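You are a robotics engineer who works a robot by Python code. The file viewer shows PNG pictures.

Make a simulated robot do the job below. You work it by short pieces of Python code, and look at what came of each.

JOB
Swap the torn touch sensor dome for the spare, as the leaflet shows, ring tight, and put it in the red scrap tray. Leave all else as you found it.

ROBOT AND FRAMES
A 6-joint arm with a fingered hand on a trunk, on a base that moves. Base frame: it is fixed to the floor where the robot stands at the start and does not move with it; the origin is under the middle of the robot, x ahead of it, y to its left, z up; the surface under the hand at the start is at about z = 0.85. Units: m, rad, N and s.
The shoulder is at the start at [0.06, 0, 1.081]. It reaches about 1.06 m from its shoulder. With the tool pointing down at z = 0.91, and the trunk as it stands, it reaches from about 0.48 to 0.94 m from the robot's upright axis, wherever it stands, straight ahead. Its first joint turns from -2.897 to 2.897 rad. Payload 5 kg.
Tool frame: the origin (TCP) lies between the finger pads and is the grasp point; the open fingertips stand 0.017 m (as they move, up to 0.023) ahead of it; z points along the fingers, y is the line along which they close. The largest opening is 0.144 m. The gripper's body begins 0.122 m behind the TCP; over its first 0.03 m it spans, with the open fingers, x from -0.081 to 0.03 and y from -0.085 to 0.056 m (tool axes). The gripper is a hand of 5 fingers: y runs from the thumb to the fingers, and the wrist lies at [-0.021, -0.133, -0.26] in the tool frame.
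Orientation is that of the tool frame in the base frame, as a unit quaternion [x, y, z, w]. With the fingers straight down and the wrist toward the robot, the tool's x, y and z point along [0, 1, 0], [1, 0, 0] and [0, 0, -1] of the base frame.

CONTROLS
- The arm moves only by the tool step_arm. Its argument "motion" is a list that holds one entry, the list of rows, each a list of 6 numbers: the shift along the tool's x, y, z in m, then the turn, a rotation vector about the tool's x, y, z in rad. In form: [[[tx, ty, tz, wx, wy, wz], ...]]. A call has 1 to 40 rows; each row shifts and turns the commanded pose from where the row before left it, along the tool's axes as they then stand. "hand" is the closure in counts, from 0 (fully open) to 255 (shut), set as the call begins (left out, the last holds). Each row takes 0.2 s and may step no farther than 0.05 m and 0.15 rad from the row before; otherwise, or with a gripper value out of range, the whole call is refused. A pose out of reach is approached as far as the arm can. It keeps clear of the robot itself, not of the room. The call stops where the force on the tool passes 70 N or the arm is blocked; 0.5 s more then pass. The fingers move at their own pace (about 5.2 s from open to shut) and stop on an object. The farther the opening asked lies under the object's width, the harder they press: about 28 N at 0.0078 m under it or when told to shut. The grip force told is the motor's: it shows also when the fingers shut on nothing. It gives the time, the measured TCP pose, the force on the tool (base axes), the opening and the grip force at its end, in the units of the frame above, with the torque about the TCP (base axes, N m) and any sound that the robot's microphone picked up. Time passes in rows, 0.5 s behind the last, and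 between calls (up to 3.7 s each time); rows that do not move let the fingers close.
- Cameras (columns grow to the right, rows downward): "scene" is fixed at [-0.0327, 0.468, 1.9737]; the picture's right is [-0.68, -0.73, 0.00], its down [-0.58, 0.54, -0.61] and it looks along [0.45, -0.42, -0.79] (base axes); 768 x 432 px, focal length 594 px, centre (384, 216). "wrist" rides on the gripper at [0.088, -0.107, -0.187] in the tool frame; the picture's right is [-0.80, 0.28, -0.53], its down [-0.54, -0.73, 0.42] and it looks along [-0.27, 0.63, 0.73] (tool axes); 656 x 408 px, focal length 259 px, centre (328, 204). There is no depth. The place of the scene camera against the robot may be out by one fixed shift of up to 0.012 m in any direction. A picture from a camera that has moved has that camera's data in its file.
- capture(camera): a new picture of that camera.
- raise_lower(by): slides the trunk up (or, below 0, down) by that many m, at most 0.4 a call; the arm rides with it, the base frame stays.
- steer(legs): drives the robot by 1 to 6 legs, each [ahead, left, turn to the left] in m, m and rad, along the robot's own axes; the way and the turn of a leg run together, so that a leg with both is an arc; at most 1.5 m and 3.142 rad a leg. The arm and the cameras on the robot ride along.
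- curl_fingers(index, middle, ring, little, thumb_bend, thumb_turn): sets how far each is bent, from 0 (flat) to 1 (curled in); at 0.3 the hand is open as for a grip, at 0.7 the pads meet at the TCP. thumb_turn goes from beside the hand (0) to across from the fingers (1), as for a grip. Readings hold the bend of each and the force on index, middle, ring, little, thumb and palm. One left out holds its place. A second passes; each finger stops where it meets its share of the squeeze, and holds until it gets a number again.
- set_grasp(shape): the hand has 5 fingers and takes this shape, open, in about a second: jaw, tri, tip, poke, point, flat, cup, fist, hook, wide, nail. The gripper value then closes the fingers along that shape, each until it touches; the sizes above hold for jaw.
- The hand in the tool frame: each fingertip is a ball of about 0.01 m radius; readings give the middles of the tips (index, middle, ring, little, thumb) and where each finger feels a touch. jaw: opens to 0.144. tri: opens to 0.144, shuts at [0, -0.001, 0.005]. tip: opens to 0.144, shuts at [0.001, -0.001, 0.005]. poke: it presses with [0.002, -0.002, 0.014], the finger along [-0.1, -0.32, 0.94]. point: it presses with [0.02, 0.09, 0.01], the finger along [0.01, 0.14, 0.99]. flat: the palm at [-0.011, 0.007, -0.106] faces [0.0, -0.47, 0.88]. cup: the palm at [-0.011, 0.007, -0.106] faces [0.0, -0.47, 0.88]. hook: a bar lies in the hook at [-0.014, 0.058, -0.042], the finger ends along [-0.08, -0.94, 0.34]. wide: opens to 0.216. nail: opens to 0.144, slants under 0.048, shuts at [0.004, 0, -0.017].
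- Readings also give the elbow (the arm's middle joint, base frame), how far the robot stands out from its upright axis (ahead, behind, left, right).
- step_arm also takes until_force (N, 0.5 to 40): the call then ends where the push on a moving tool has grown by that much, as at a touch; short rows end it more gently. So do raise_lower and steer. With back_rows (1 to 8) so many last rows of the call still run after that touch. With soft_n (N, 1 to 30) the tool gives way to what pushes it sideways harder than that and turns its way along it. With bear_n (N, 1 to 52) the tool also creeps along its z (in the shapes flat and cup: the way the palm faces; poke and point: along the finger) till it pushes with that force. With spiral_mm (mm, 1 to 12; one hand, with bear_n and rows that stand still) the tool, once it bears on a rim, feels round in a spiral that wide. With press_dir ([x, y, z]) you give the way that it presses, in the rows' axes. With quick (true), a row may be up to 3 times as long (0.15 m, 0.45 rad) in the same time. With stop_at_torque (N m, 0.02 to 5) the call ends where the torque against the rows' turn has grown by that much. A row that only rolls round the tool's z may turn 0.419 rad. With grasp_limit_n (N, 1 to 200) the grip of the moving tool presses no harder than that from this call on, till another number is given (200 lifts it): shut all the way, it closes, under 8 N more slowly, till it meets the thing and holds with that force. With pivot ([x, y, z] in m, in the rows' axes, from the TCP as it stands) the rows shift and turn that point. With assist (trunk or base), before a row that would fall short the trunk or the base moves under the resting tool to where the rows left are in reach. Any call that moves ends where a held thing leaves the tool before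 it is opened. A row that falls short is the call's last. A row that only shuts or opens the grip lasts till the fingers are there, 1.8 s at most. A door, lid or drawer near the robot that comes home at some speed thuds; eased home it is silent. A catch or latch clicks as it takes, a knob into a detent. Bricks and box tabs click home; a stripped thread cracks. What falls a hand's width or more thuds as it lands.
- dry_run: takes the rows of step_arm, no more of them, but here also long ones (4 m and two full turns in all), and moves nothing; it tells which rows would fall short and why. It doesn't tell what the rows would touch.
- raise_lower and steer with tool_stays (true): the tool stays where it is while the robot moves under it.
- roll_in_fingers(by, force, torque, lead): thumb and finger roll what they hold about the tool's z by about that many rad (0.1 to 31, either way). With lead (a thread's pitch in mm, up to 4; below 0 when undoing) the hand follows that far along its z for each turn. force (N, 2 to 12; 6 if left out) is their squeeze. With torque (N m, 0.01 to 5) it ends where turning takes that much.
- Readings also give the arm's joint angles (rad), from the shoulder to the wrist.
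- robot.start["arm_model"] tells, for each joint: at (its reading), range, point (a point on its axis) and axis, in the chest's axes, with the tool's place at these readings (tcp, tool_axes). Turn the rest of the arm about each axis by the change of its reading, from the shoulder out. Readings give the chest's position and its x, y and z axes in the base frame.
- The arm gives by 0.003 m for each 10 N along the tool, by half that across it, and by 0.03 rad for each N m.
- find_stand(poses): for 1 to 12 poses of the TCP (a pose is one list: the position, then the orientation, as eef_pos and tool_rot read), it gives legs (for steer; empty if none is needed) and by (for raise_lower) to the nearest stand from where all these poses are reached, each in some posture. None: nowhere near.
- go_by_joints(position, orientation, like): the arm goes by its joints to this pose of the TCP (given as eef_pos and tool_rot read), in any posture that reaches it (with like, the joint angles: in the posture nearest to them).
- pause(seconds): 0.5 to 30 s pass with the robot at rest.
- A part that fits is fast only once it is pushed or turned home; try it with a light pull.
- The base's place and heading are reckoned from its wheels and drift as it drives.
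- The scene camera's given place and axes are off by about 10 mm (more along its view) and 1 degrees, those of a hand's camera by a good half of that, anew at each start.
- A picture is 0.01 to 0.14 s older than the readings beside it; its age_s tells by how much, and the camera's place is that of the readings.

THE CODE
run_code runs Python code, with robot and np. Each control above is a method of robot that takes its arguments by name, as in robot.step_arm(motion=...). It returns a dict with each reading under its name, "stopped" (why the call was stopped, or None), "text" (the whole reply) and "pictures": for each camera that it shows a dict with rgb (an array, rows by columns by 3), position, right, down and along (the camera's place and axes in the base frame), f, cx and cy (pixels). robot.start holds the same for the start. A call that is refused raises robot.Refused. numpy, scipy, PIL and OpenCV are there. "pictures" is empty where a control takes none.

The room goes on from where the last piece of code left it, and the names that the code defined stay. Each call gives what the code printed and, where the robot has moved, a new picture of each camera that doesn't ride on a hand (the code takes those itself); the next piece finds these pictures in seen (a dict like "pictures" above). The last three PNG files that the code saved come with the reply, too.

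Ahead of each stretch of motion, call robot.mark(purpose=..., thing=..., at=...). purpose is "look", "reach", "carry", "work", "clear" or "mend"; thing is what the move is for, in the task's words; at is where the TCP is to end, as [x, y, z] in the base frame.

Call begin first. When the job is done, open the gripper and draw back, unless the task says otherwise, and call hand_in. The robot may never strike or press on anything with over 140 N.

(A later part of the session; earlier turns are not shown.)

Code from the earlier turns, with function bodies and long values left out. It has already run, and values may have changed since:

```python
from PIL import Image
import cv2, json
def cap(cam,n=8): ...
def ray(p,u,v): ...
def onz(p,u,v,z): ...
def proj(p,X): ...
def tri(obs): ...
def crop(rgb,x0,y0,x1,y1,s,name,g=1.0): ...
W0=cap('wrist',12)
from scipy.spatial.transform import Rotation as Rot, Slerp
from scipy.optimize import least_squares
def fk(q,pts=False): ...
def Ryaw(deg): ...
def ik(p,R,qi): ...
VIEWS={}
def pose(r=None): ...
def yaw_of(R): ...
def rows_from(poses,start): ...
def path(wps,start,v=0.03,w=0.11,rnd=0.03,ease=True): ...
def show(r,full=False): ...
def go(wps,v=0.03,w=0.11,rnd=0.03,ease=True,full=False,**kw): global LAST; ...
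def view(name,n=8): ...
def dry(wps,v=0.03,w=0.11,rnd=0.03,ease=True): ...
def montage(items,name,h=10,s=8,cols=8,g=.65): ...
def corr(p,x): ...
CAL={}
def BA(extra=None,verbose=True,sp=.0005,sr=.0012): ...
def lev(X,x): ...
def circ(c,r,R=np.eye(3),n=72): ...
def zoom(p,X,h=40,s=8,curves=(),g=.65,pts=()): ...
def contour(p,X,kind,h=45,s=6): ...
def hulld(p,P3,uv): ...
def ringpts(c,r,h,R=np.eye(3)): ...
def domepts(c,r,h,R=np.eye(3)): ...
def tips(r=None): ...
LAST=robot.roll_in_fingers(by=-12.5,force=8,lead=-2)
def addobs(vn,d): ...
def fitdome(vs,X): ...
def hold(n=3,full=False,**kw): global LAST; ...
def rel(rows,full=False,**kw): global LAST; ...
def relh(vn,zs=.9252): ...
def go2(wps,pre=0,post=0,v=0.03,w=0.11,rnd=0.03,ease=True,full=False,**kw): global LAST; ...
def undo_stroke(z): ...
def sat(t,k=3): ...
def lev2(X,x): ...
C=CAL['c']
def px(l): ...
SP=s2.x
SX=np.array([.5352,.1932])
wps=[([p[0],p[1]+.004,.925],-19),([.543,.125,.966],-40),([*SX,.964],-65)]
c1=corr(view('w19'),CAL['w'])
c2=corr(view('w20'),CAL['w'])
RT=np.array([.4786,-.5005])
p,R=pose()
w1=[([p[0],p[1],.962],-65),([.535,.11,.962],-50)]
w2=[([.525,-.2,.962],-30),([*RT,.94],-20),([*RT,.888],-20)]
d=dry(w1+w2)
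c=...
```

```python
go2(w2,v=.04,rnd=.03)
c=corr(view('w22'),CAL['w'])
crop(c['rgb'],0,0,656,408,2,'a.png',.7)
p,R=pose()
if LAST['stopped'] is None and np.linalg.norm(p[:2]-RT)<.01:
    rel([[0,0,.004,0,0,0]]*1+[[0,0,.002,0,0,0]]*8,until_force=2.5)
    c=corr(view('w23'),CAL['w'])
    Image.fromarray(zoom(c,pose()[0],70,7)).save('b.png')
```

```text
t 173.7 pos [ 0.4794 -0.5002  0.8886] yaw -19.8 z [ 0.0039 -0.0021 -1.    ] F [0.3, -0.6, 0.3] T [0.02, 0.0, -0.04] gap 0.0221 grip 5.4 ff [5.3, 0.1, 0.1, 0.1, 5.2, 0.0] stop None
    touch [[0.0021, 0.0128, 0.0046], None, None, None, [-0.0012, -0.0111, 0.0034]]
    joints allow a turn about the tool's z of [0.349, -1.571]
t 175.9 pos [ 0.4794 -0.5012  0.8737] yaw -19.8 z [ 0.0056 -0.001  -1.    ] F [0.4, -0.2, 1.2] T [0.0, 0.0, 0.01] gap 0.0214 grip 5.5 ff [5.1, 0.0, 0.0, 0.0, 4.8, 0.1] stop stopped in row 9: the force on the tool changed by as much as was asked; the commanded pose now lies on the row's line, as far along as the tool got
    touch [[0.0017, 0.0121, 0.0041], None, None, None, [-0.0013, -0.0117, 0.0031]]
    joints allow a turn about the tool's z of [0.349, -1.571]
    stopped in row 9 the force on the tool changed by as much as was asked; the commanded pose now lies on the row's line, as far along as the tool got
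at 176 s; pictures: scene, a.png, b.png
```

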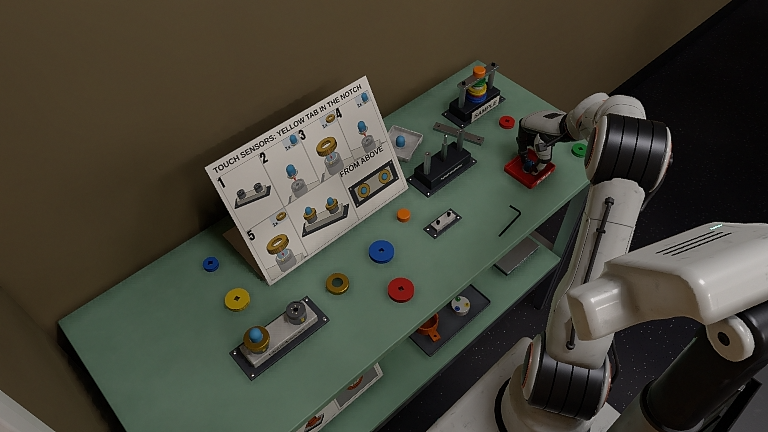

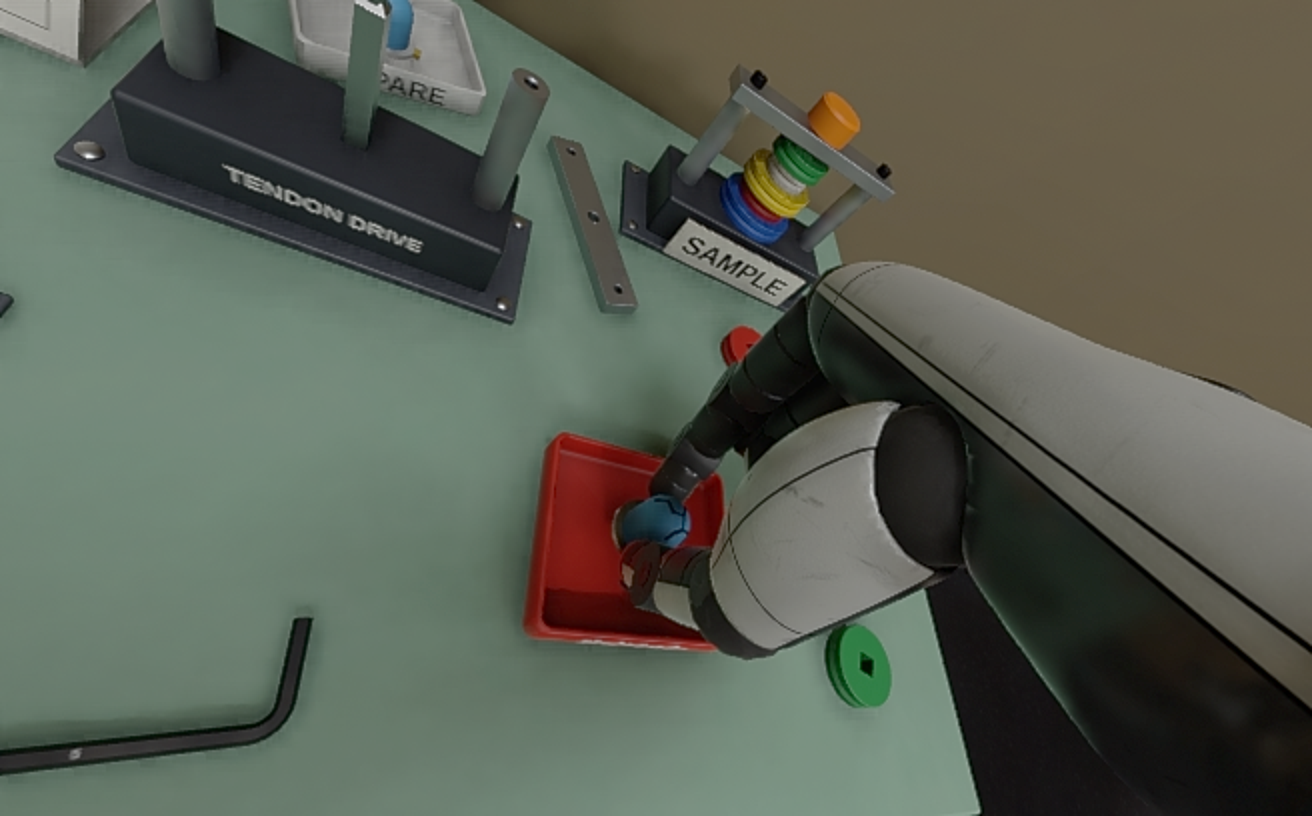

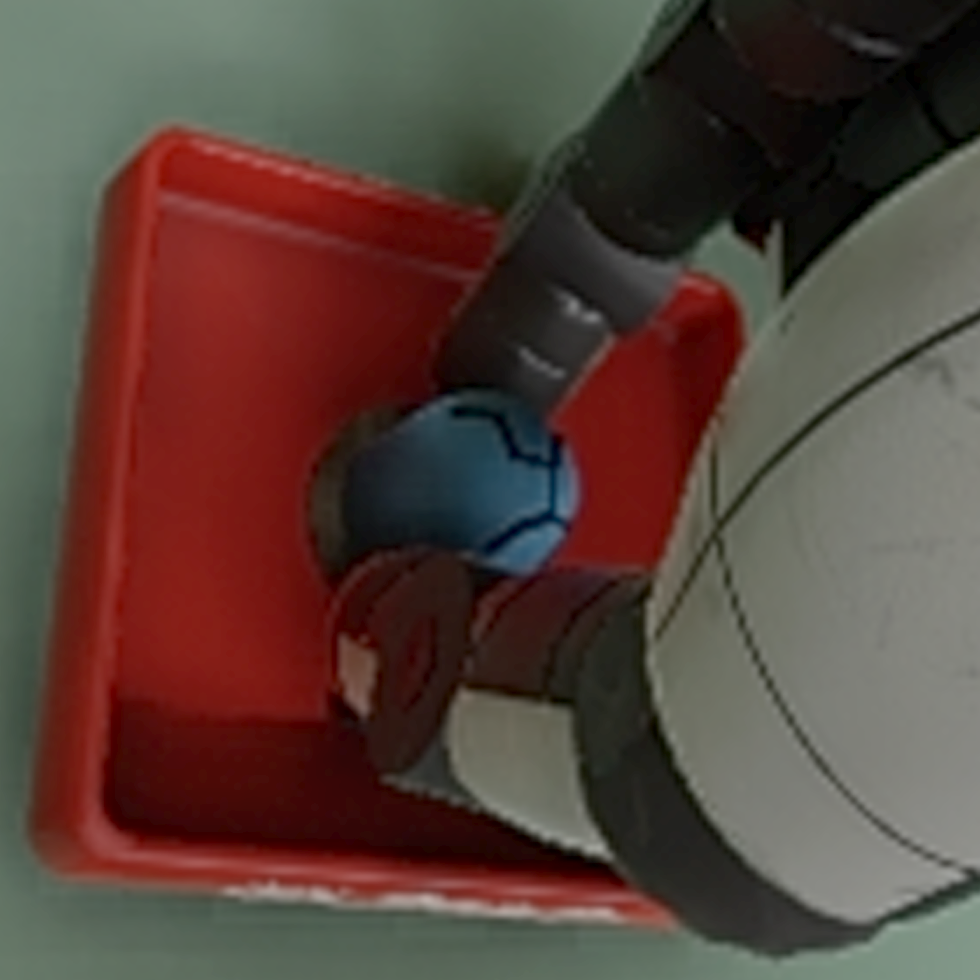

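```python
c=corr(VIEWS['w22'],CAL['w'])
print('wall',onz(c,300,39,.851),onz(c,240,1.5,.851),onz(C['w0'],345,124,.851))
Image.fromarray(zoom(c,[197,22],24,16,[circ([*SP[:2],.857],.0162),circ([*SP[:2],.857],.012)])).save('a.png')
print(tri([(c,208.7,27),(C['w0'],332.6,142.1)]))
def toolcam(p):
    # camera in the tool frame, mean over all views
    P=[];Rr=[]
    for k,w in VIEWS.items():
        if k=='s':continue
        pp,R=pose(w['r']);cc=corr(w,CAL['w']);P.append(R.T@(cc['position']-pp));Rr.append(R.T@np.array([cc['right'],cc['down'],cc['along']]).T)
    q=dict(p);q['position']=np.mean(P,0);q['right'],q['down'],q['along']=Rot.from_matrix(np.array(Rr)).mean().as_matrix().T
    q['sd']=np.std(P,0);return q
FLIP=np.diag([1.,-1,-1])
def inhand(vn,plot=False):
    t=toolcam(VIEWS[vn]);cb_=contour(t,np.array([0,0,.008]),'blue',30)
    def mod(x): return domepts(x[:3],.012,.0158,Rot.from_rotvec([x[3]*50,x[4]*50,0]).as_matrix()@FLIP)
    s=least_squares(lambda x:np.r_[hulld(t,mod(x),cb_),x[1]/.001],[0,0,.003,0,0],loss='cauchy',f_scale=.3,x_scale=.001)
    print(vn,s.x[:3],'tilt about x,y deg',np.degrees(s.x[3:]*50));return s.x
for vn in ('w19','w20','w21','w22','w23'): inhand(vn)
print(toolcam(W0)['position'],toolcam(W0)['sd'])
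p,R=pose()
for yw in (10,20):
    dry([([p[0],p[1],.94],-20),([.55,-.455,1.025],-10),([.70,-.37,1.03],5),([*SP[:2],.99],yw),([*SP[:2],.875],yw)],v=.04)
```

```text
wall [ 0.8695 -0.4675  0.851 ] [ 0.8718 -0.3663  0.851 ] [ 0.8656 -0.3515  0.851 ]
(array([ 0.7749, -0.3426,  0.8488]), [array([ 0.1, -0.1]), array([-0.1,  0. ])])
w19 [-0.0006  0.0001  0.0044] tilt about x,y deg [-2.3683  1.2938]
w20 [ 0.0024 -0.0001 -0.0014] tilt about x,y deg [-0.1599 -3.0927]
w21 [ 0.0021 -0.0001 -0.0012] tilt about x,y deg [0.6882 0.3745]
w22 [ 0.0022 -0.      0.0001] tilt about x,y deg [-1.2606 -6.5838]
w23 [0.0004 0.0003 0.0035] tilt about x,y deg [-24.4341 -18.7045]
[ 0.09   -0.1083 -0.1882] [0.0008 0.0008 0.0008]
17 every row is in reach
fingertips at the last pose, as now bent (base frame): [[0.785, -0.319, 0.869], [0.766, -0.336, 0.957], [0.767, -0.36, 0.967], [0.769, -0.377, 0.974], [0.746, -0.326, 0.87]]
17 every row is in reach
fingertips at the last pose, as now bent (base frame): [[0.784, -0.316, 0.87], [0.768, -0.336, 0.958], [0.774, -0.36, 0.967], [0.779, -0.376, 0.974], [0.747, -0.33, 0.871]]
at 176 s; pictures: scene, a.png
```

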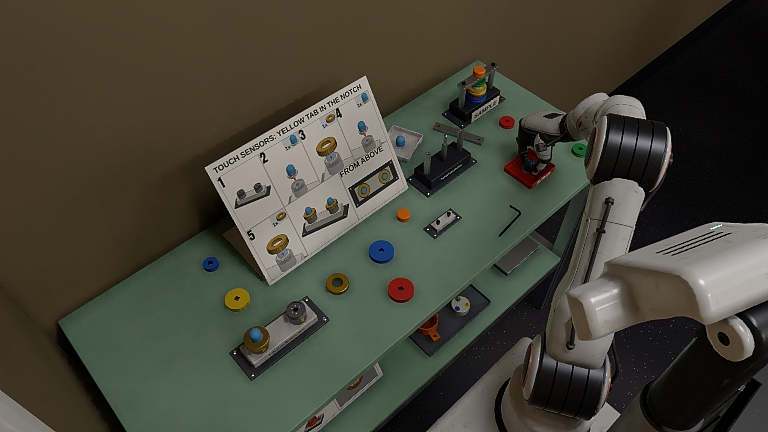

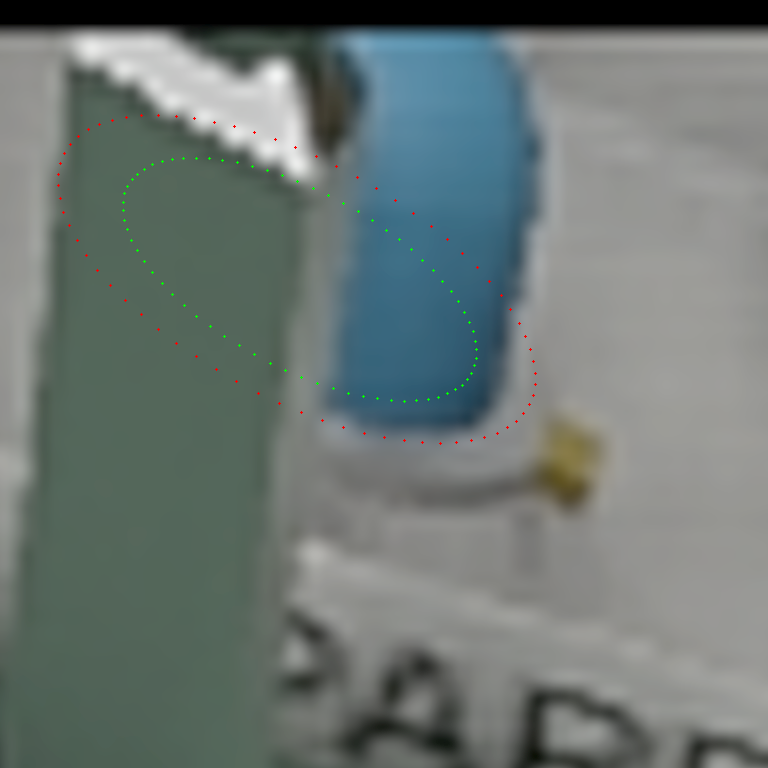

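```python
robot.mark(purpose='clear',thing='torn touch sensor dome',at=[*RT,.94])
hold(1,hand=196)
SPxy=np.array([.767,-.3245])
robot.mark(purpose='reach',thing='spare dome',at=[*SPxy,.875])
p,R=pose()
go2([([p[0],p[1],.95],-20),([.55,-.455,1.025],-10),([.70,-.37,1.03],5),([*SPxy,.975],12)],v=.033,rnd=.025)
c=corr(view('w24'),CAL['w'])
crop(c['rgb'],0,0,656,408,2,'a.png',.7)
Image.fromarray(zoom(c,[*SPxy,.862],30,14,[circ([*SPxy,.856],.0162),circ([*SPxy,.8718],.012)])).save('b.png')
```

```text
t 177.4 pos [ 0.4795 -0.5012  0.8735] yaw -19.8 z [ 0.0056 -0.001  -1.    ] F [0.1, 1.0, 0.6] T [0.01, 0.0, 0.01] gap 0.0339 grip 0.0 ff [0.0, 0.0, 0.0, 0.0, 0.0, 0.1] stop None
    mean force [0.1, 0.05, 0.42]
    joints allow a turn about the tool's z of [0.349, -1.571]
t 181.3 pos [ 0.7695 -0.3221  0.9741] yaw 12.0 z [-0.0056 -0.0006 -1.    ] F [-0.7, 0.4, 1.0] T [-0.1, -0.02, 0.02] gap 0.0361 grip 0.1 ff [0.0, 0.0, 0.0, 0.0, 0.0, 0.1] stop None
    joints allow a turn about the tool's z of [1.92, -0.349]
at 181 s; pictures: scene, a.png, b.png
```

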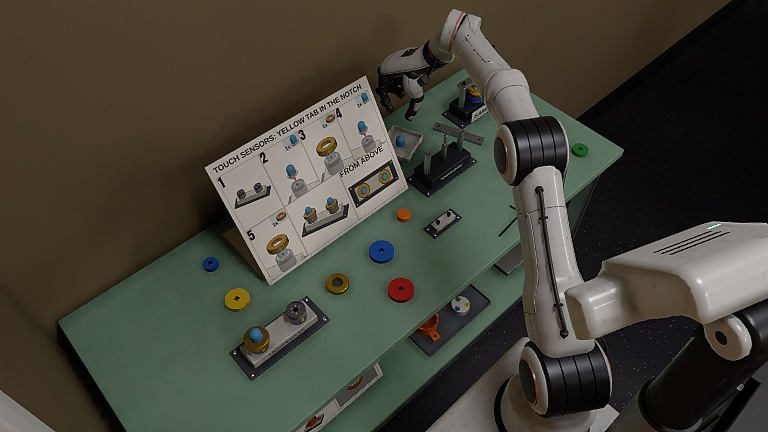

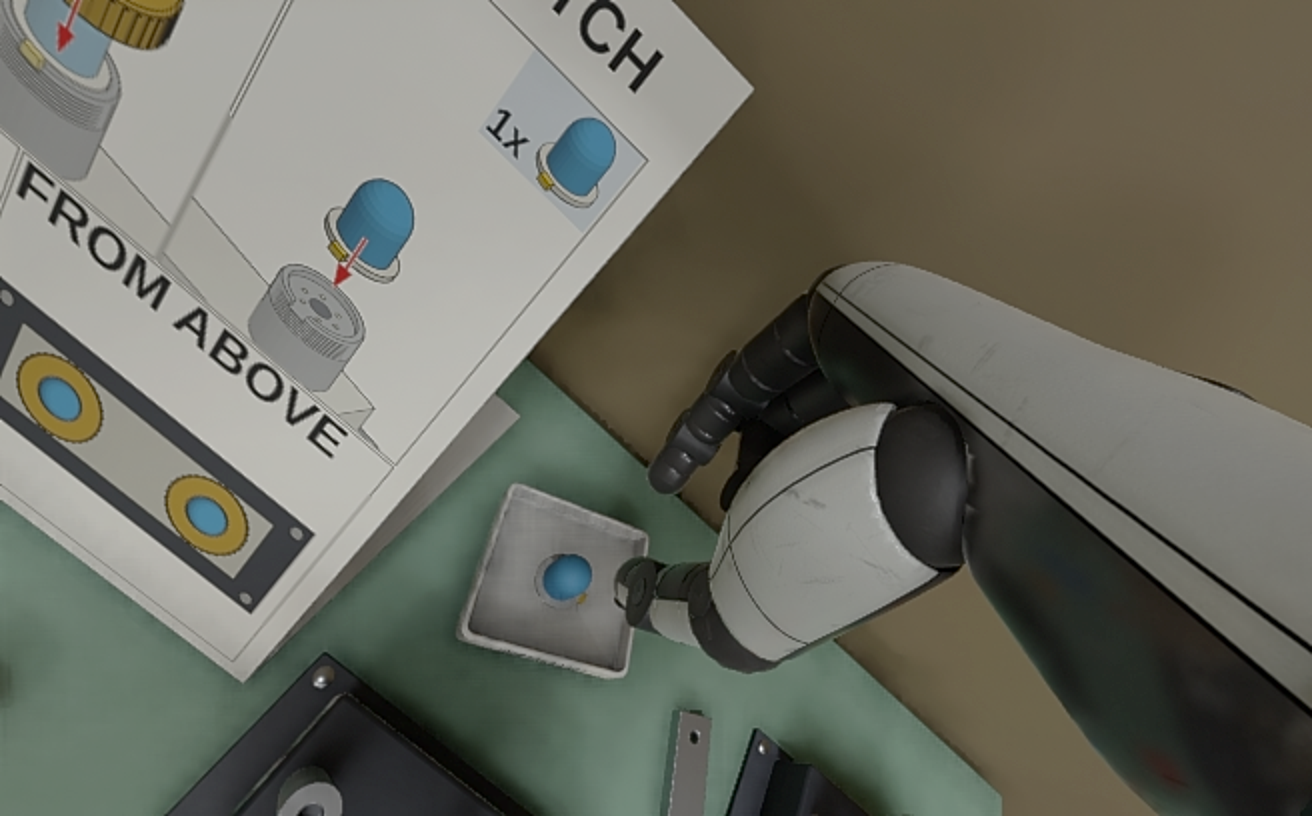

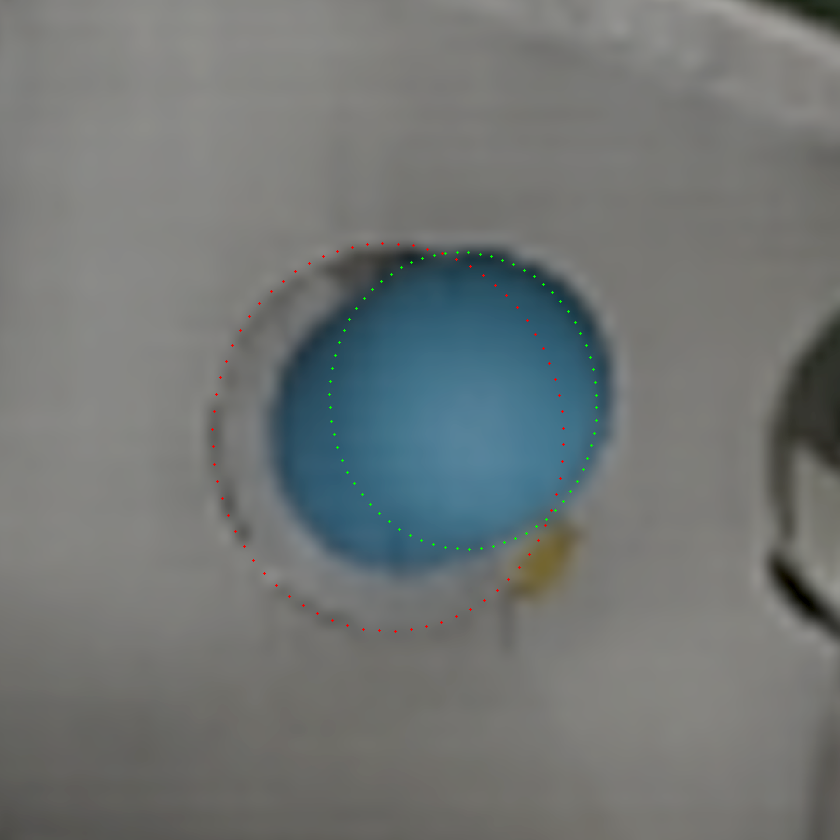

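```python
def tabpts(c,ang,R=np.eye(3),r0=.0155,r1=.0191,w=.0031):
    a=np.radians(ang);e=R@np.array([np.cos(a),np.sin(a),0]);n=R@np.array([-np.sin(a),np.cos(a),0])
    P=[c+e*r0+n*w,c+e*r1+n*w,c+e*r1-n*w,c+e*r0-n*w];return np.concatenate([np.linspace(P[i],P[(i+1)%4],6) for i in range(4)])
def edgepts(c,P3,feat,n=60,rng=2.5):
    Q=proj(c,P3);H=cv2.convexHull(Q.astype(np.float32))[:,0].astype(float);H=np.r_[H,H[:1]]
    L=np.r_[0,np.cumsum(np.linalg.norm(np.diff(H,axis=0),axis=1))];t=np.linspace(0,L[-1],n,endpoint=False)
    B=np.c_[np.interp(t,L,H[:,0]),np.interp(t,L,H[:,1])];T=np.roll(B,-1,0)-np.roll(B,1,0);N=np.c_[T[:,1],-T[:,0]];N/=np.linalg.norm(N,axis=1)[:,None]
    if ((B-B.mean(0))*N).sum()<0:N=-N
    from scipy.ndimage import map_coordinates
    s=np.arange(-rng,rng+.01,.1);out=[]
    for b,nn in zip(B,N):
        q=b+s[:,None]*nn-.5;v=map_coordinates(feat,[q[:,1],q[:,0]],order=1);g=np.maximum(-np.gradient(v),0)**2
        if v[:8].mean()-v[-8:].mean()>6: out.append(b+nn*(g@s)/g.sum())
    return np.array(out)
def dometab(c,xy,zf,a0):
    im=c['rgb'].astype(float);bl=im[...,2]-im[...,0]
    cb_=contour(c,np.array([*xy,zf+.008]),'blue',35);x=np.array([*xy,.012])
    for it in range(3):
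        x=least_squares(lambda x:hulld(c,domepts([x[0],x[1],zf+.0158],x[2],.0158),cb_),x,loss='cauchy',f_scale=.3,x_scale=.001).x
        cb_=edgepts(c,domepts([x[0],x[1],zf+.0158],x[2],.0158),bl)
    cen=np.array([x[0],x[1],zf]);ye=(im[...,0]+im[...,1])/2-im[...,2]
    vv,uu=np.mgrid[:im.shape[0],:im.shape[1]]+.5;a=a0
    for it in range(3):
        T=tabpts(cen,a).mean(0);uv=proj(c,T);rad=.0062*c['f']/((T-c['position'])@c['along'])
        m=np.hypot(uu-uv[0],vv-uv[1])<rad;w=np.maximum(ye-max(8,.3*ye[m].max()),0)*m
        t=onz(c,(w*uu).sum()/w.sum(),(w*vv).sum()/w.sum(),zf-.0004)-cen;a=np.degrees(np.arctan2(t[1],t[0]))%360
    print('centre',x,'tab ang %.1f r %.4f'%(a,np.hypot(*t[:2])));return cen,a
for vn in ('w14','w15','w17','w18'): dometab(corr(VIEWS[vn],CAL['w']),SX,.91,180)
cen,a=dometab(c,SPxy,.856,262)
dometab(C['w0'],SPxy,.856,262)
print(robot.dry_run(motion=[[[0.]*6]])['text'],tips())
```

```text
centre [0.5352 0.1932 0.0117] tab ang 179.4 r 0.0177
centre [0.5347 0.1924 0.0117] tab ang 179.4 r 0.0177
centre [0.5345 0.1929 0.0115] tab ang 179.1 r 0.0176
centre [0.5357 0.1947 0.0117] tab ang 179.4 r 0.0173
centre [ 0.7671 -0.3251  0.0112] tab ang 270.0 r 0.0174
centre [ 0.7683 -0.3244  0.0106] tab ang 266.9 r 0.0173
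every row is in reach
fingertips at the last pose, as now bent (base frame): [[0.792, -0.316, 0.968], [0.765, -0.341, 1.041], [0.766, -0.362, 1.053], [0.768, -0.377, 1.062], [0.74, -0.331, 0.971]] [array([ 0.7944, -0.3126,  0.9684]), array([ 0.7412, -0.3284,  0.9706])]
at 181 s; pictures: scene
```

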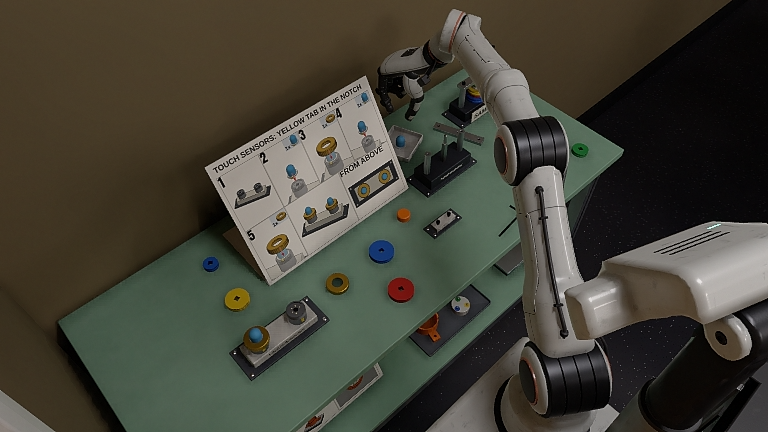

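```python
def cmdoff():
    # commanded minus measured TCP position, from dithered dry runs (nothing moves)
    p,R=pose();T=np.array([p+R@np.array(t) for t in LAST['fingertips']]);o=[];rs=np.random.RandomState(1)
    for i in range(5):
        d=rs.uniform(-.001,.001,3)
        F=np.array(robot.dry_run(motion=[[[*map(float,d),0.,0.,0.]]])['fingertips at the last pose, as now bent (base frame)'])
        o.append((F-T-R@d).mean(0))
    return np.mean(o,0)
o=cmdoff();print(o)
p,R=pose();print('cam in tool',R.T@(c['position']-p))
SPxy=cen[:2].copy()
G=np.array([*SPxy,.8745])-Ryaw(20)@np.array([.0008,-.0002,0])
go2([(G+[0,0,.04]-o,20)],v=.015)
c=corr(view('w25'),CAL['w'])
cen2,a2=dometab(c,SPxy,.856,268)
p,R=pose();print('cam in tool',R.T@(c['position']-p),'cmdoff',cmdoff(),'G',G)
Image.fromarray(zoom(c,[*SPxy,.862],40,11,[circ(cen2,.0162),circ(cen2+[0,0,.0158],.012),tabpts(cen2,a2)])).save('b.png')
```

```text
[-0.0019 -0.0028  0.    ]
cam in tool [ 0.089  -0.1086 -0.1885]
t 183.4 pos [ 0.7692 -0.3246  0.9142] yaw 19.7 z [ 0.0058  0.0082 -1.    ] F [0.1, -0.3, -0.3] T [-0.04, -0.02, 0.02] gap 0.0385 grip 0.0 ff [0.0, 0.1, 0.0, 0.1, 0.0, 0.1] stop None
    joints allow a turn about the tool's z of [0.698, -0.349]
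centre [ 0.7675 -0.3258  0.0113] tab ang 257.7 r 0.0217
cam in tool [ 0.0872 -0.1083 -0.1892] cmdoff [-0.0007 -0.0007  0.001 ] G [ 0.7675 -0.3258  0.8745]
at 183 s; pictures: scene, b.png
```

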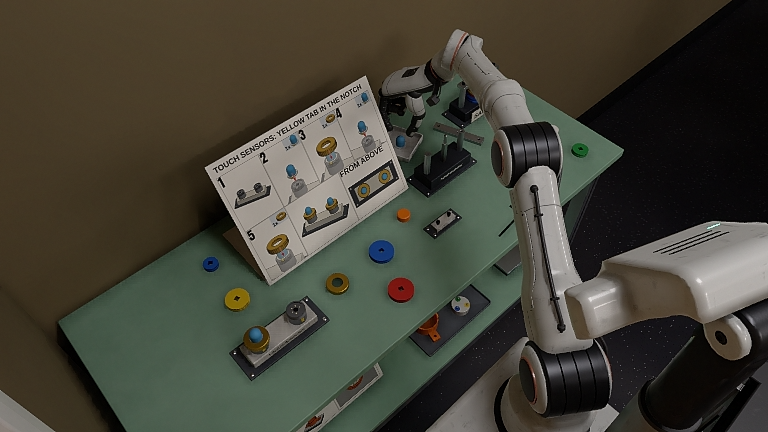

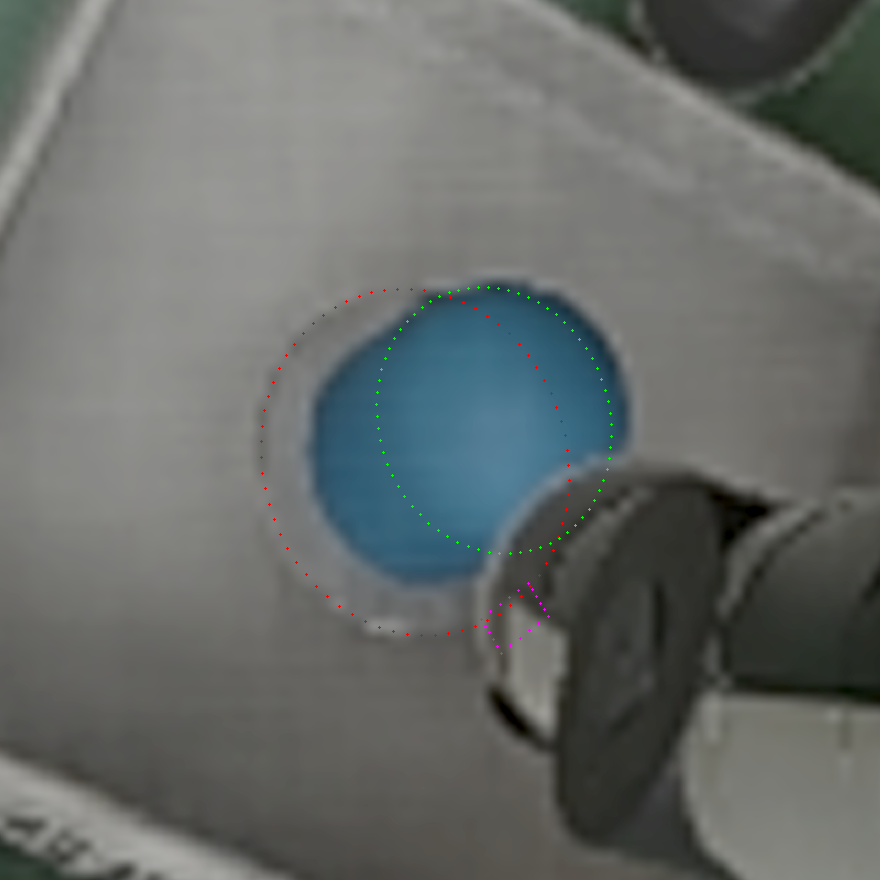

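```python
o=cmdoff();G=np.array([.7676,-.3260,.8745])
go2([(G-o,20)],v=.011,hand=201)
c=corr(view('w26'),CAL['w'])
def domexy(c,xy,zs,R=np.eye(3)):
    cb_=contour(c,np.array([*xy,zs])-R[:,2]*.008,'blue',30)
    s=least_squares(lambda x:hulld(c,domepts([x[0],x[1],zs],.0118,.0158,R),cb_),xy,loss='cauchy',f_scale=.3,x_scale=.001);return s.x
print('base',domexy(c,SPxy,.8718))
for vn,zs in (('w19',.0026),('w26',.0027)): print(vn,domexy(toolcam(VIEWS[vn]),[0,0],zs,FLIP))
print(LAST['fingertips'],cmdoff())
Image.fromarray(np.hstack([zoom(toolcam(VIEWS[k]),[0,0,.01],45,7,[circ([0,0,.0185],.0162),circ([0,0,.0027],.012)]) for k in ('w19','w26')])).save('a.png')
```

```text
t 185.1 pos [ 0.7664 -0.3263  0.8734] yaw 20.4 z [ 0.0005 -0.0028 -1.    ] F [0.5, -0.2, -0.3] T [0.03, -0.03, 0.01] gap 0.0412 grip 5.8 ff [0.0, 0.0, 0.0, 0.0, 0.1, 0.0] stop None
    joints allow a turn about the tool's z of [0.524, -0.349]
base [ 0.7714 -0.3234]
w19 [ 0.0001 -0.0006]
w26 [0.0018 0.0056]
[[0.0091, 0.0289, 0.0052], [-0.0198, -0.0069, -0.0733], [-0.0358, -0.0103, -0.0842], [-0.0513, -0.0111, -0.0929], [0.0003, -0.0194, 0.0029]] [ 0.0011 -0.0017 -0.002 ]
at 186 s; pictures: scene, a.png
```

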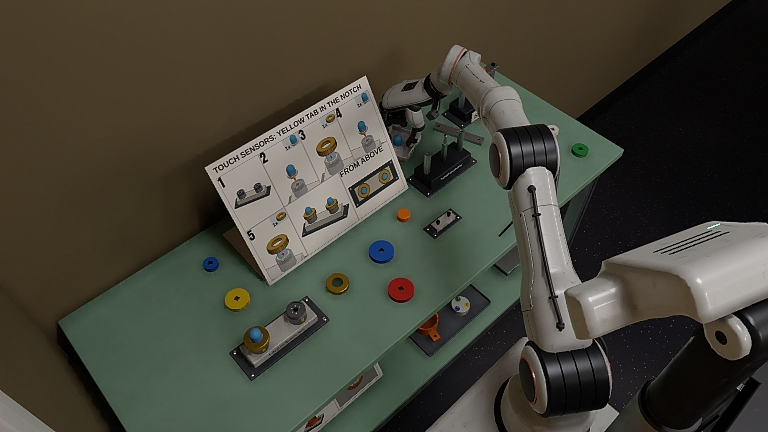

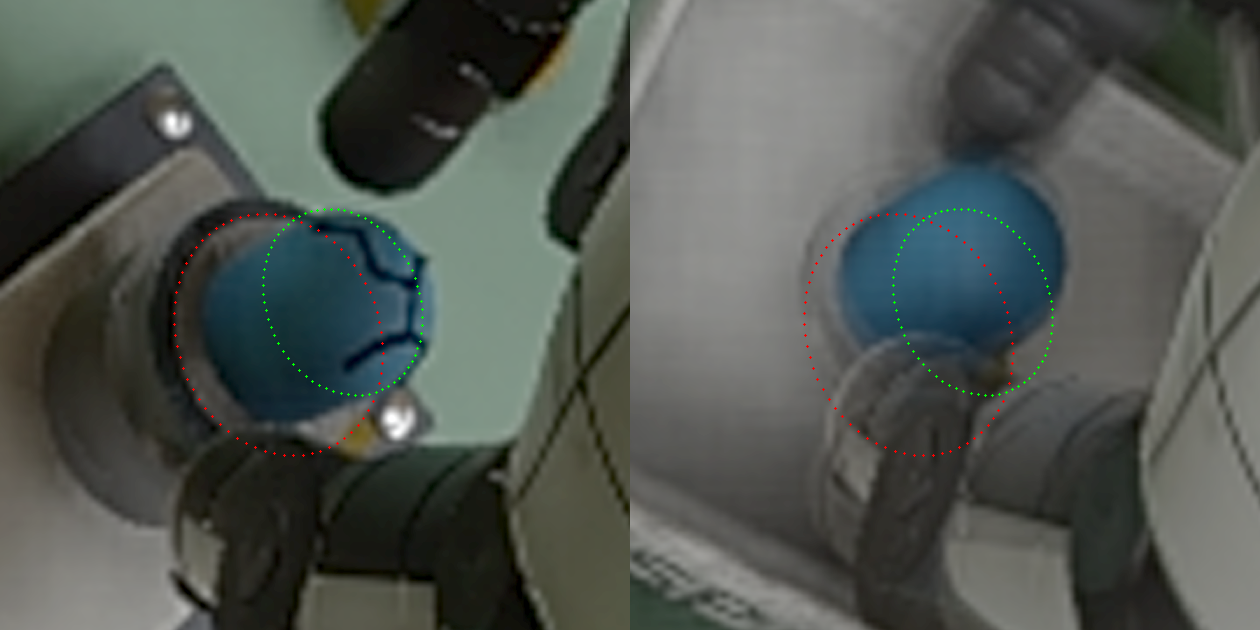

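```python
print(LAST['text'])
LAST=robot.pause(seconds=0.5);show(LAST,True)
c=corr(view('w27'),CAL['w'])
Image.fromarray(zoom(toolcam(VIEWS['w27']),[0,0,.01],60,8,[circ([0,0,.0175],.0162),circ([0,0,.0017],.012)],pts=[LAST['fingertips'][0],LAST['fingertips'][4]])).save('a.png')
crop(c['rgb'],0,0,656,408,2,'b.png',.7)
```

```text
t: 185.1
eef_pos: [0.7664, -0.3263, 0.8734]
tool_rot: [0.571, 0.821, -0.001, 0.001]
force: [0.5, -0.2, -0.3]
torque: [0.03, -0.03, 0.01]
finger_gap: 0.0412
grip_force: 5.8
shape: tip
bend: [0.6, 0.96, 0.98, 0.99, 0.63, 1.0]
finger forces: [0.0, 0.0, 0.0, 0.0, 0.1, 0.0]
fingertips: [[0.0091, 0.0289, 0.0052], [-0.0198, -0.0069, -0.0733], [-0.0358, -0.0103, -0.0842], [-0.0513, -0.0111, -0.0929], [0.0003, -0.0194, 0.0029]]
joint angles: [0.588, 0.951, 0.0, 1.007, 0.401, 1.035, -1.583]
elbow: [0.3192, -0.1729, 1.2536]
joints allow a turn about the tool's z of: [0.524, -0.349]
trunk travel left (down, up): [-0.49, 0.1]
robot x, y, heading: [-0.0005, -0.0011, -0.003]
stands out: [0.835, 0.319, 0.319, 0.454]
chest position: [0.0014, -0.001, 1.0812]
chest axes: [[1.0, 0.0, -0.0016], [0.0, 1.0, 0.0008], [0.0016, -0.0008, 1.0]]
t: 186.9
eef_pos: [0.7677, -0.3264, 0.8734]
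tool_rot: [0.571, 0.821, -0.001, 0.002]
force: [0.4, -0.6, 0.6]
mean force: [0.16, 0.11, 0.18]
torque: [0.03, 0.0, 0.02]
finger_gap: 0.0421
grip_force: 6.3
shape: tip
bend: [0.57, 0.96, 0.96, 0.97, 0.62, 1.0]
finger forces: [0.0, 0.0, 0.0, 0.2, 0.1, 0.0]
fingertips: [[0.0018, 0.0344, 0.0054], [-0.0167, -0.0078, -0.0725], [-0.0363, -0.0104, -0.0808], [-0.0519, -0.011, -0.0906], [-0.0005, -0.0219, 0.0031]]
joint angles: [0.586, 0.951, 0.0, 1.007, 0.4, 1.035, -1.583]
elbow: [0.3192, -0.1729, 1.2536]
trunk travel left (down, up): [-0.49, 0.1]
robot x, y, heading: [-0.0005, -0.0011, -0.003]
stands out: [0.835, 0.319, 0.319, 0.454]
chest position: [0.0013, -0.0009, 1.0813]
chest axes: [[1.0, 0.0, -0.0016], [0.0, 1.0, 0.0008], [0.0016, -0.0008, 1.0]]
at 187 s; pictures: scene, a.png, b.png
```

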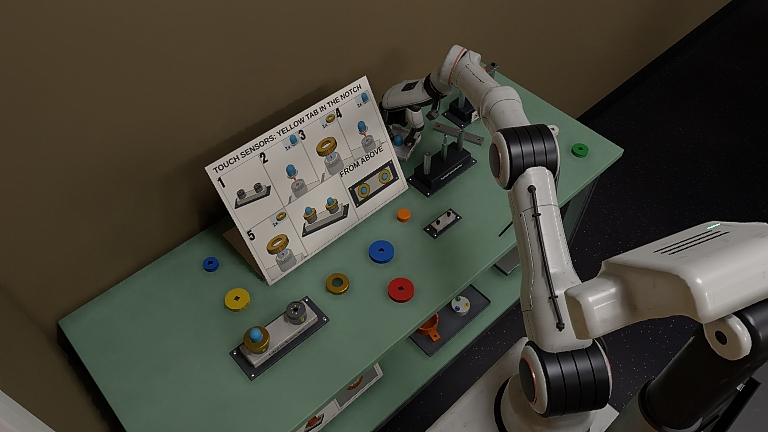

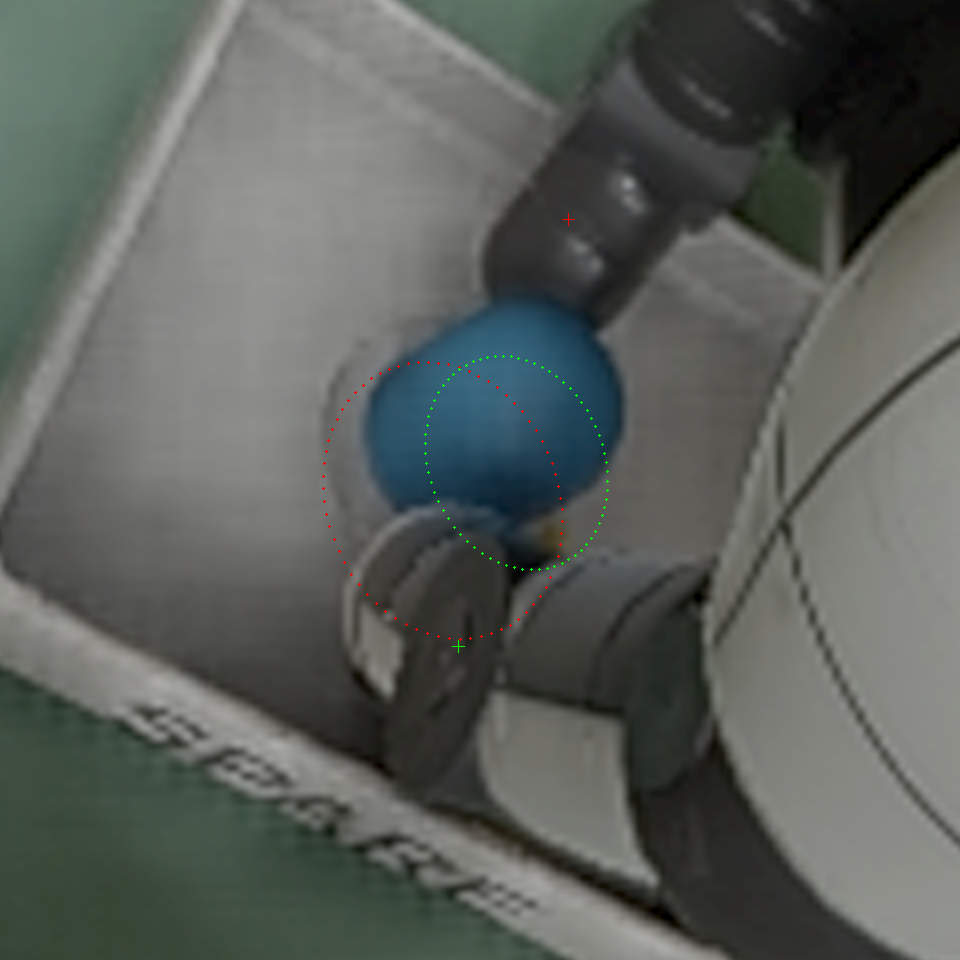

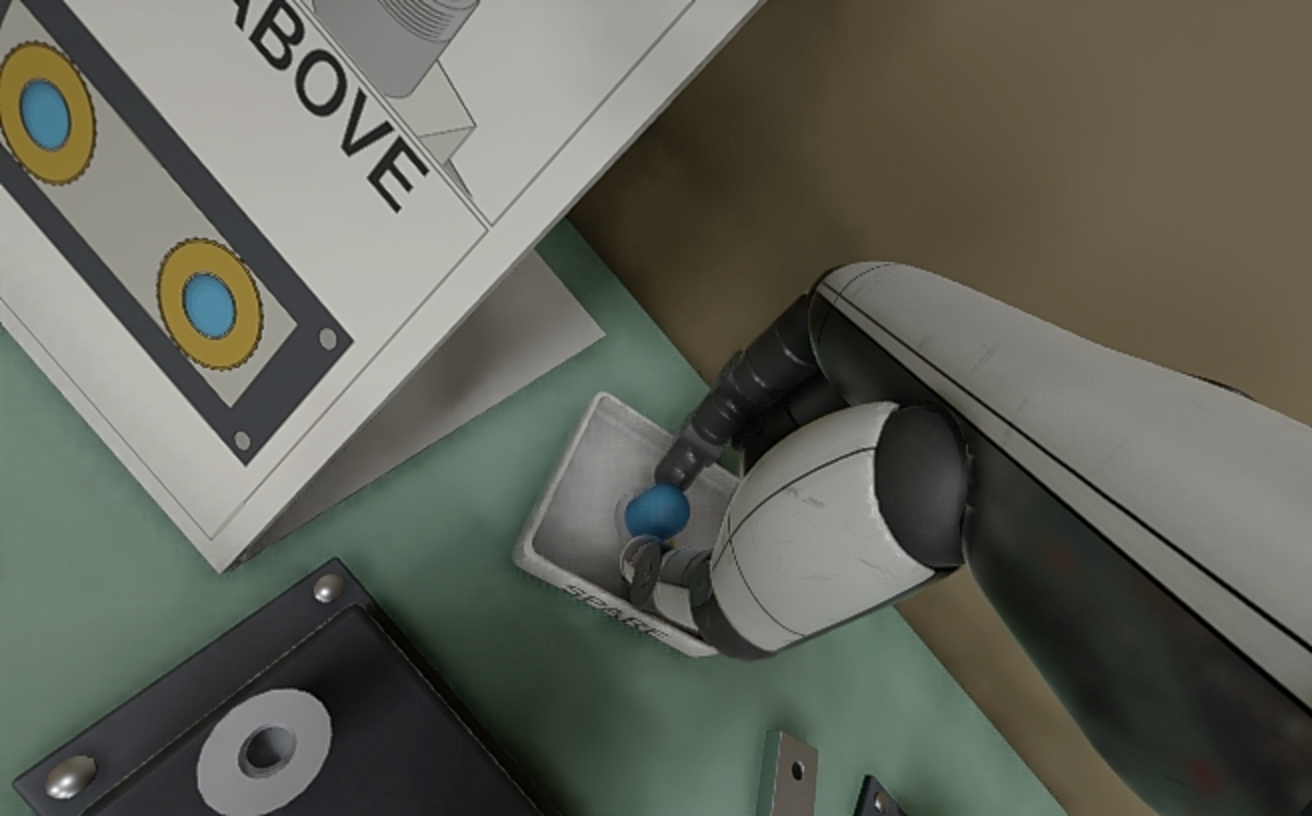

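```python
ims=[];ps=[]
for i in range(6):
    r=robot.capture(camera='wrist');q=r['pictures']['wrist'];ps.append(q)
    ims.append(zoom(toolcam(q),[0,0,.01],45,5,[circ([0,0,.0175],.0162),circ([0,0,.0017],.012)]))
Image.fromarray(np.vstack([np.hstack(ims[:3]),np.hstack(ims[3:])])).save('a.png')
print([float(np.abs(ps[i]['rgb'][220:320,290:370].astype(float)-ps[i+1]['rgb'][220:320,290:370]).mean()) for i in range(5)])
p,R=pose()
F=np.array(robot.dry_run(motion=[[[0.]*6]])['fingertips at the last pose, as now bent (base frame)']);print((F-p)@R)
c=corr(view('w28'),CAL['w'])
cb_=contour(c,np.array([*SPxy,.865]),'blue',30)
def mod(x): return domepts([x[0],x[1],.8718],.0118,.0158,Rot.from_rotvec([x[2]*50,x[3]*50,0]).as_matrix())
s=least_squares(lambda x:hulld(c,mod(x),cb_),[*SPxy,0,0],loss='cauchy',f_scale=.3,x_scale=.001);print(s.x[:2],np.degrees(s.x[2:]*50))
xy=domexy(c,SPxy+[.004,.002],.8718);print(xy)
Image.fromarray(zoom(c,[*SPxy,.865],40,12,[circ([*xy,.856],.0162),circ([*xy,.856],.012),circ([*xy,.8718],.012),tabpts(np.array([*xy,.856]),270)])).save('b.png')
```

```text
[0.8122083333333333, 1.9654166666666666, 1.31775, 4.830208333333333, 4.144916666666667]
[[ 0.0013  0.0264  0.0044]
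 [-0.0128 -0.0085 -0.0795]
 [-0.0358 -0.0096 -0.0874]
 [-0.0508 -0.0098 -0.0964]
 [ 0.0013 -0.0195  0.0024]]
[ 0.7725 -0.3234] [-1.6327  0.0633]
[ 0.7725 -0.3235]
at 187 s; pictures: scene, a.png, b.png
```

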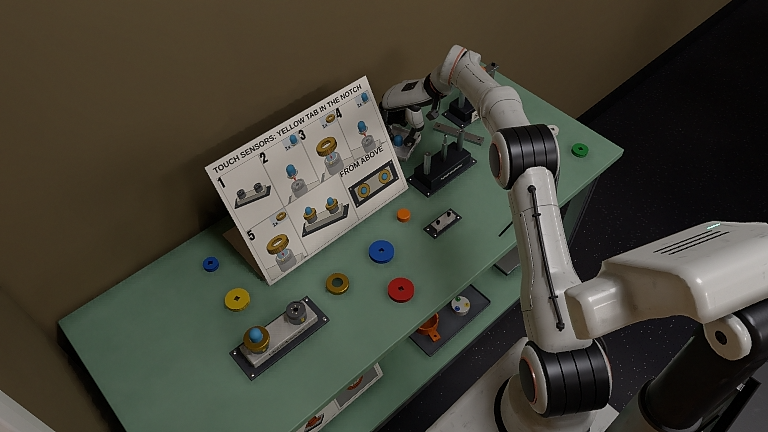

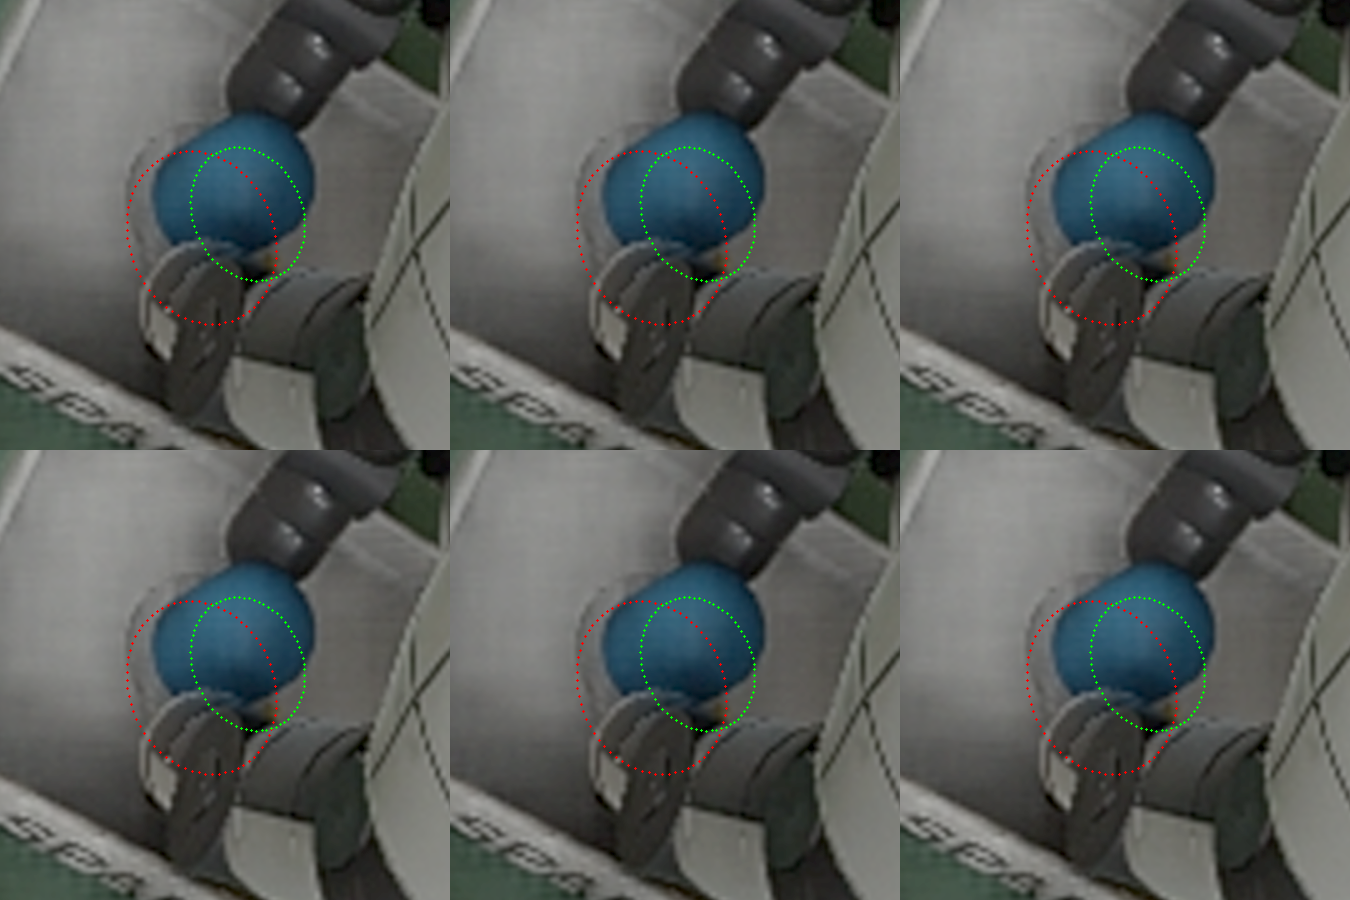

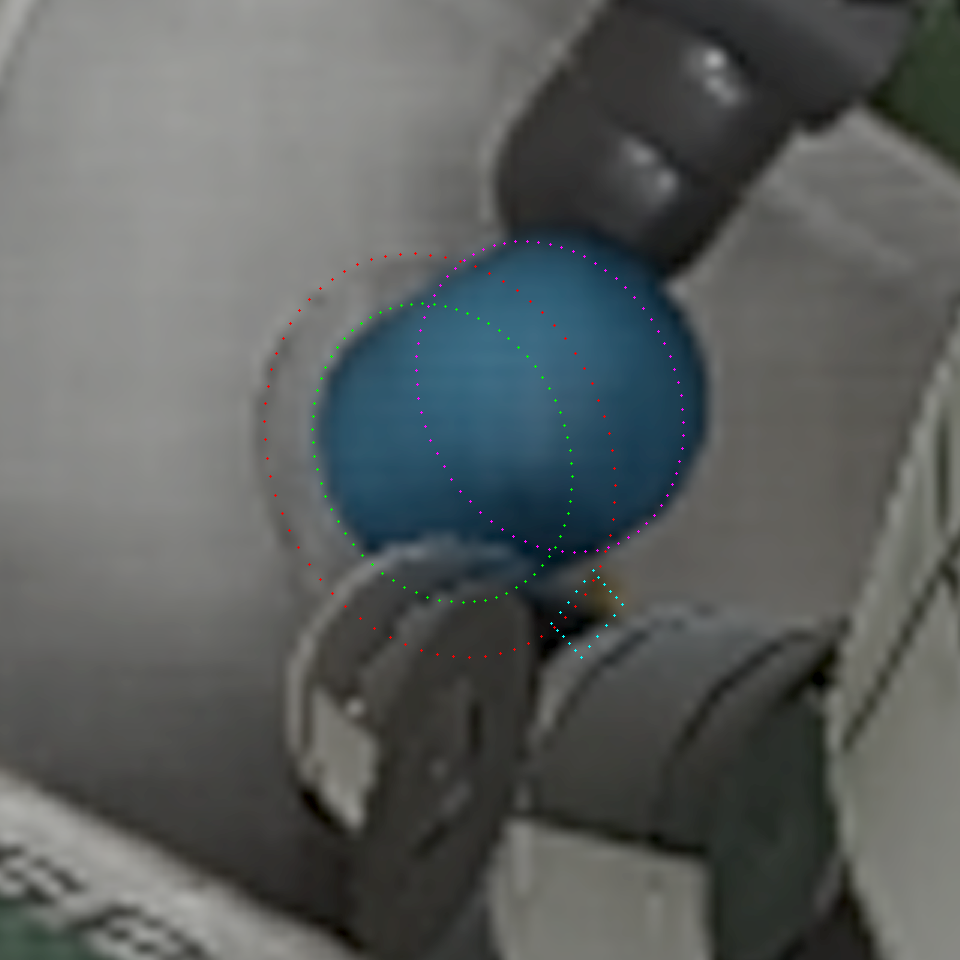

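```python
c24=corr(VIEWS['w24'],CAL['w'])
print(tri([(c24,257.3,242),(c,301.5,196)]),tri([(c24,231,315.5),(c,261,272.5)]))
for q in ((257.3,242),(324,266.5),(313,337.5),(231,315.5)): print(R.T@(onz(c24,*q,.866)-p))
robot.mark(purpose='mend',thing='spare dome (nudged; centre the pinch again)',at=[.7728,-.3242,.875])
rel([[0,.0005,-.001,0,0,0],[0,.0005,-.0008,0,0,0],[0]*6],hand=186,full=True)
c=corr(view('w29'),CAL['w'])
cen3,a3=dometab(c,xy,.856,270)
print('tool',domexy(toolcam(VIEWS['w29']),[0,.004],pose()[0][2]-.8718,FLIP))
Image.fromarray(zoom(c,[*xy,.865],40,12,[circ(cen3,.0162),circ(cen3,.012),tabpts(cen3,a3)])).save('b.png')
```

```text
(array([ 0.7821, -0.2645,  0.8823]), [array([0.3, 0.1]), array([-0.3, -0.2])]) (array([ 0.7035, -0.2904,  0.895 ]), [array([-1. , -0.3]), array([1.3, 0.7])])
[0.0503 0.0423 0.0072]
[-0.0456  0.0456  0.0076]
[-0.0485 -0.0414  0.0076]
[ 0.0495 -0.043   0.0072]
t: 188.2
eef_pos: [0.7675, -0.3244, 0.877]
tool_rot: [0.571, 0.821, -0.001, 0.001]
force: [1.0, -0.4, 0.6]
torque: [0.03, 0.0, 0.02]
finger_gap: 0.0405
grip_force: 0.1
shape: tip
bend: [0.58, 0.93, 0.95, 0.96, 0.58, 1.0]
finger forces: [0.0, 0.0, 0.1, 0.1, 0.0, 0.1]
fingertips: [[0.0006, 0.0298, 0.0053], [-0.0115, -0.0051, -0.0676], [-0.0358, -0.0096, -0.0788], [-0.0518, -0.0125, -0.0883], [-0.0001, -0.0311, 0.0041]]
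joint angles: [0.585, 0.951, 0.0, 1.002, 0.396, 1.038, -1.578]
elbow: [0.3192, -0.1729, 1.2536]
joints allow a turn about the tool's z of: [0.524, -0.349]
trunk travel left (down, up): [-0.49, 0.1]
robot x, y, heading: [-0.0005, -0.0011, -0.003]
stands out: [0.836, 0.319, 0.319, 0.453]
chest position: [0.0013, -0.0009, 1.0813]
chest axes: [[1.0, 0.0, -0.0016], [0.0, 1.0, 0.0008], [0.0016, -0.0008, 1.0]]
centre [ 0.7667 -0.325   0.0114] tab ang 270.5 r 0.0175
tool [0.0005 0.0004]
at 188 s; pictures: scene, b.png
```

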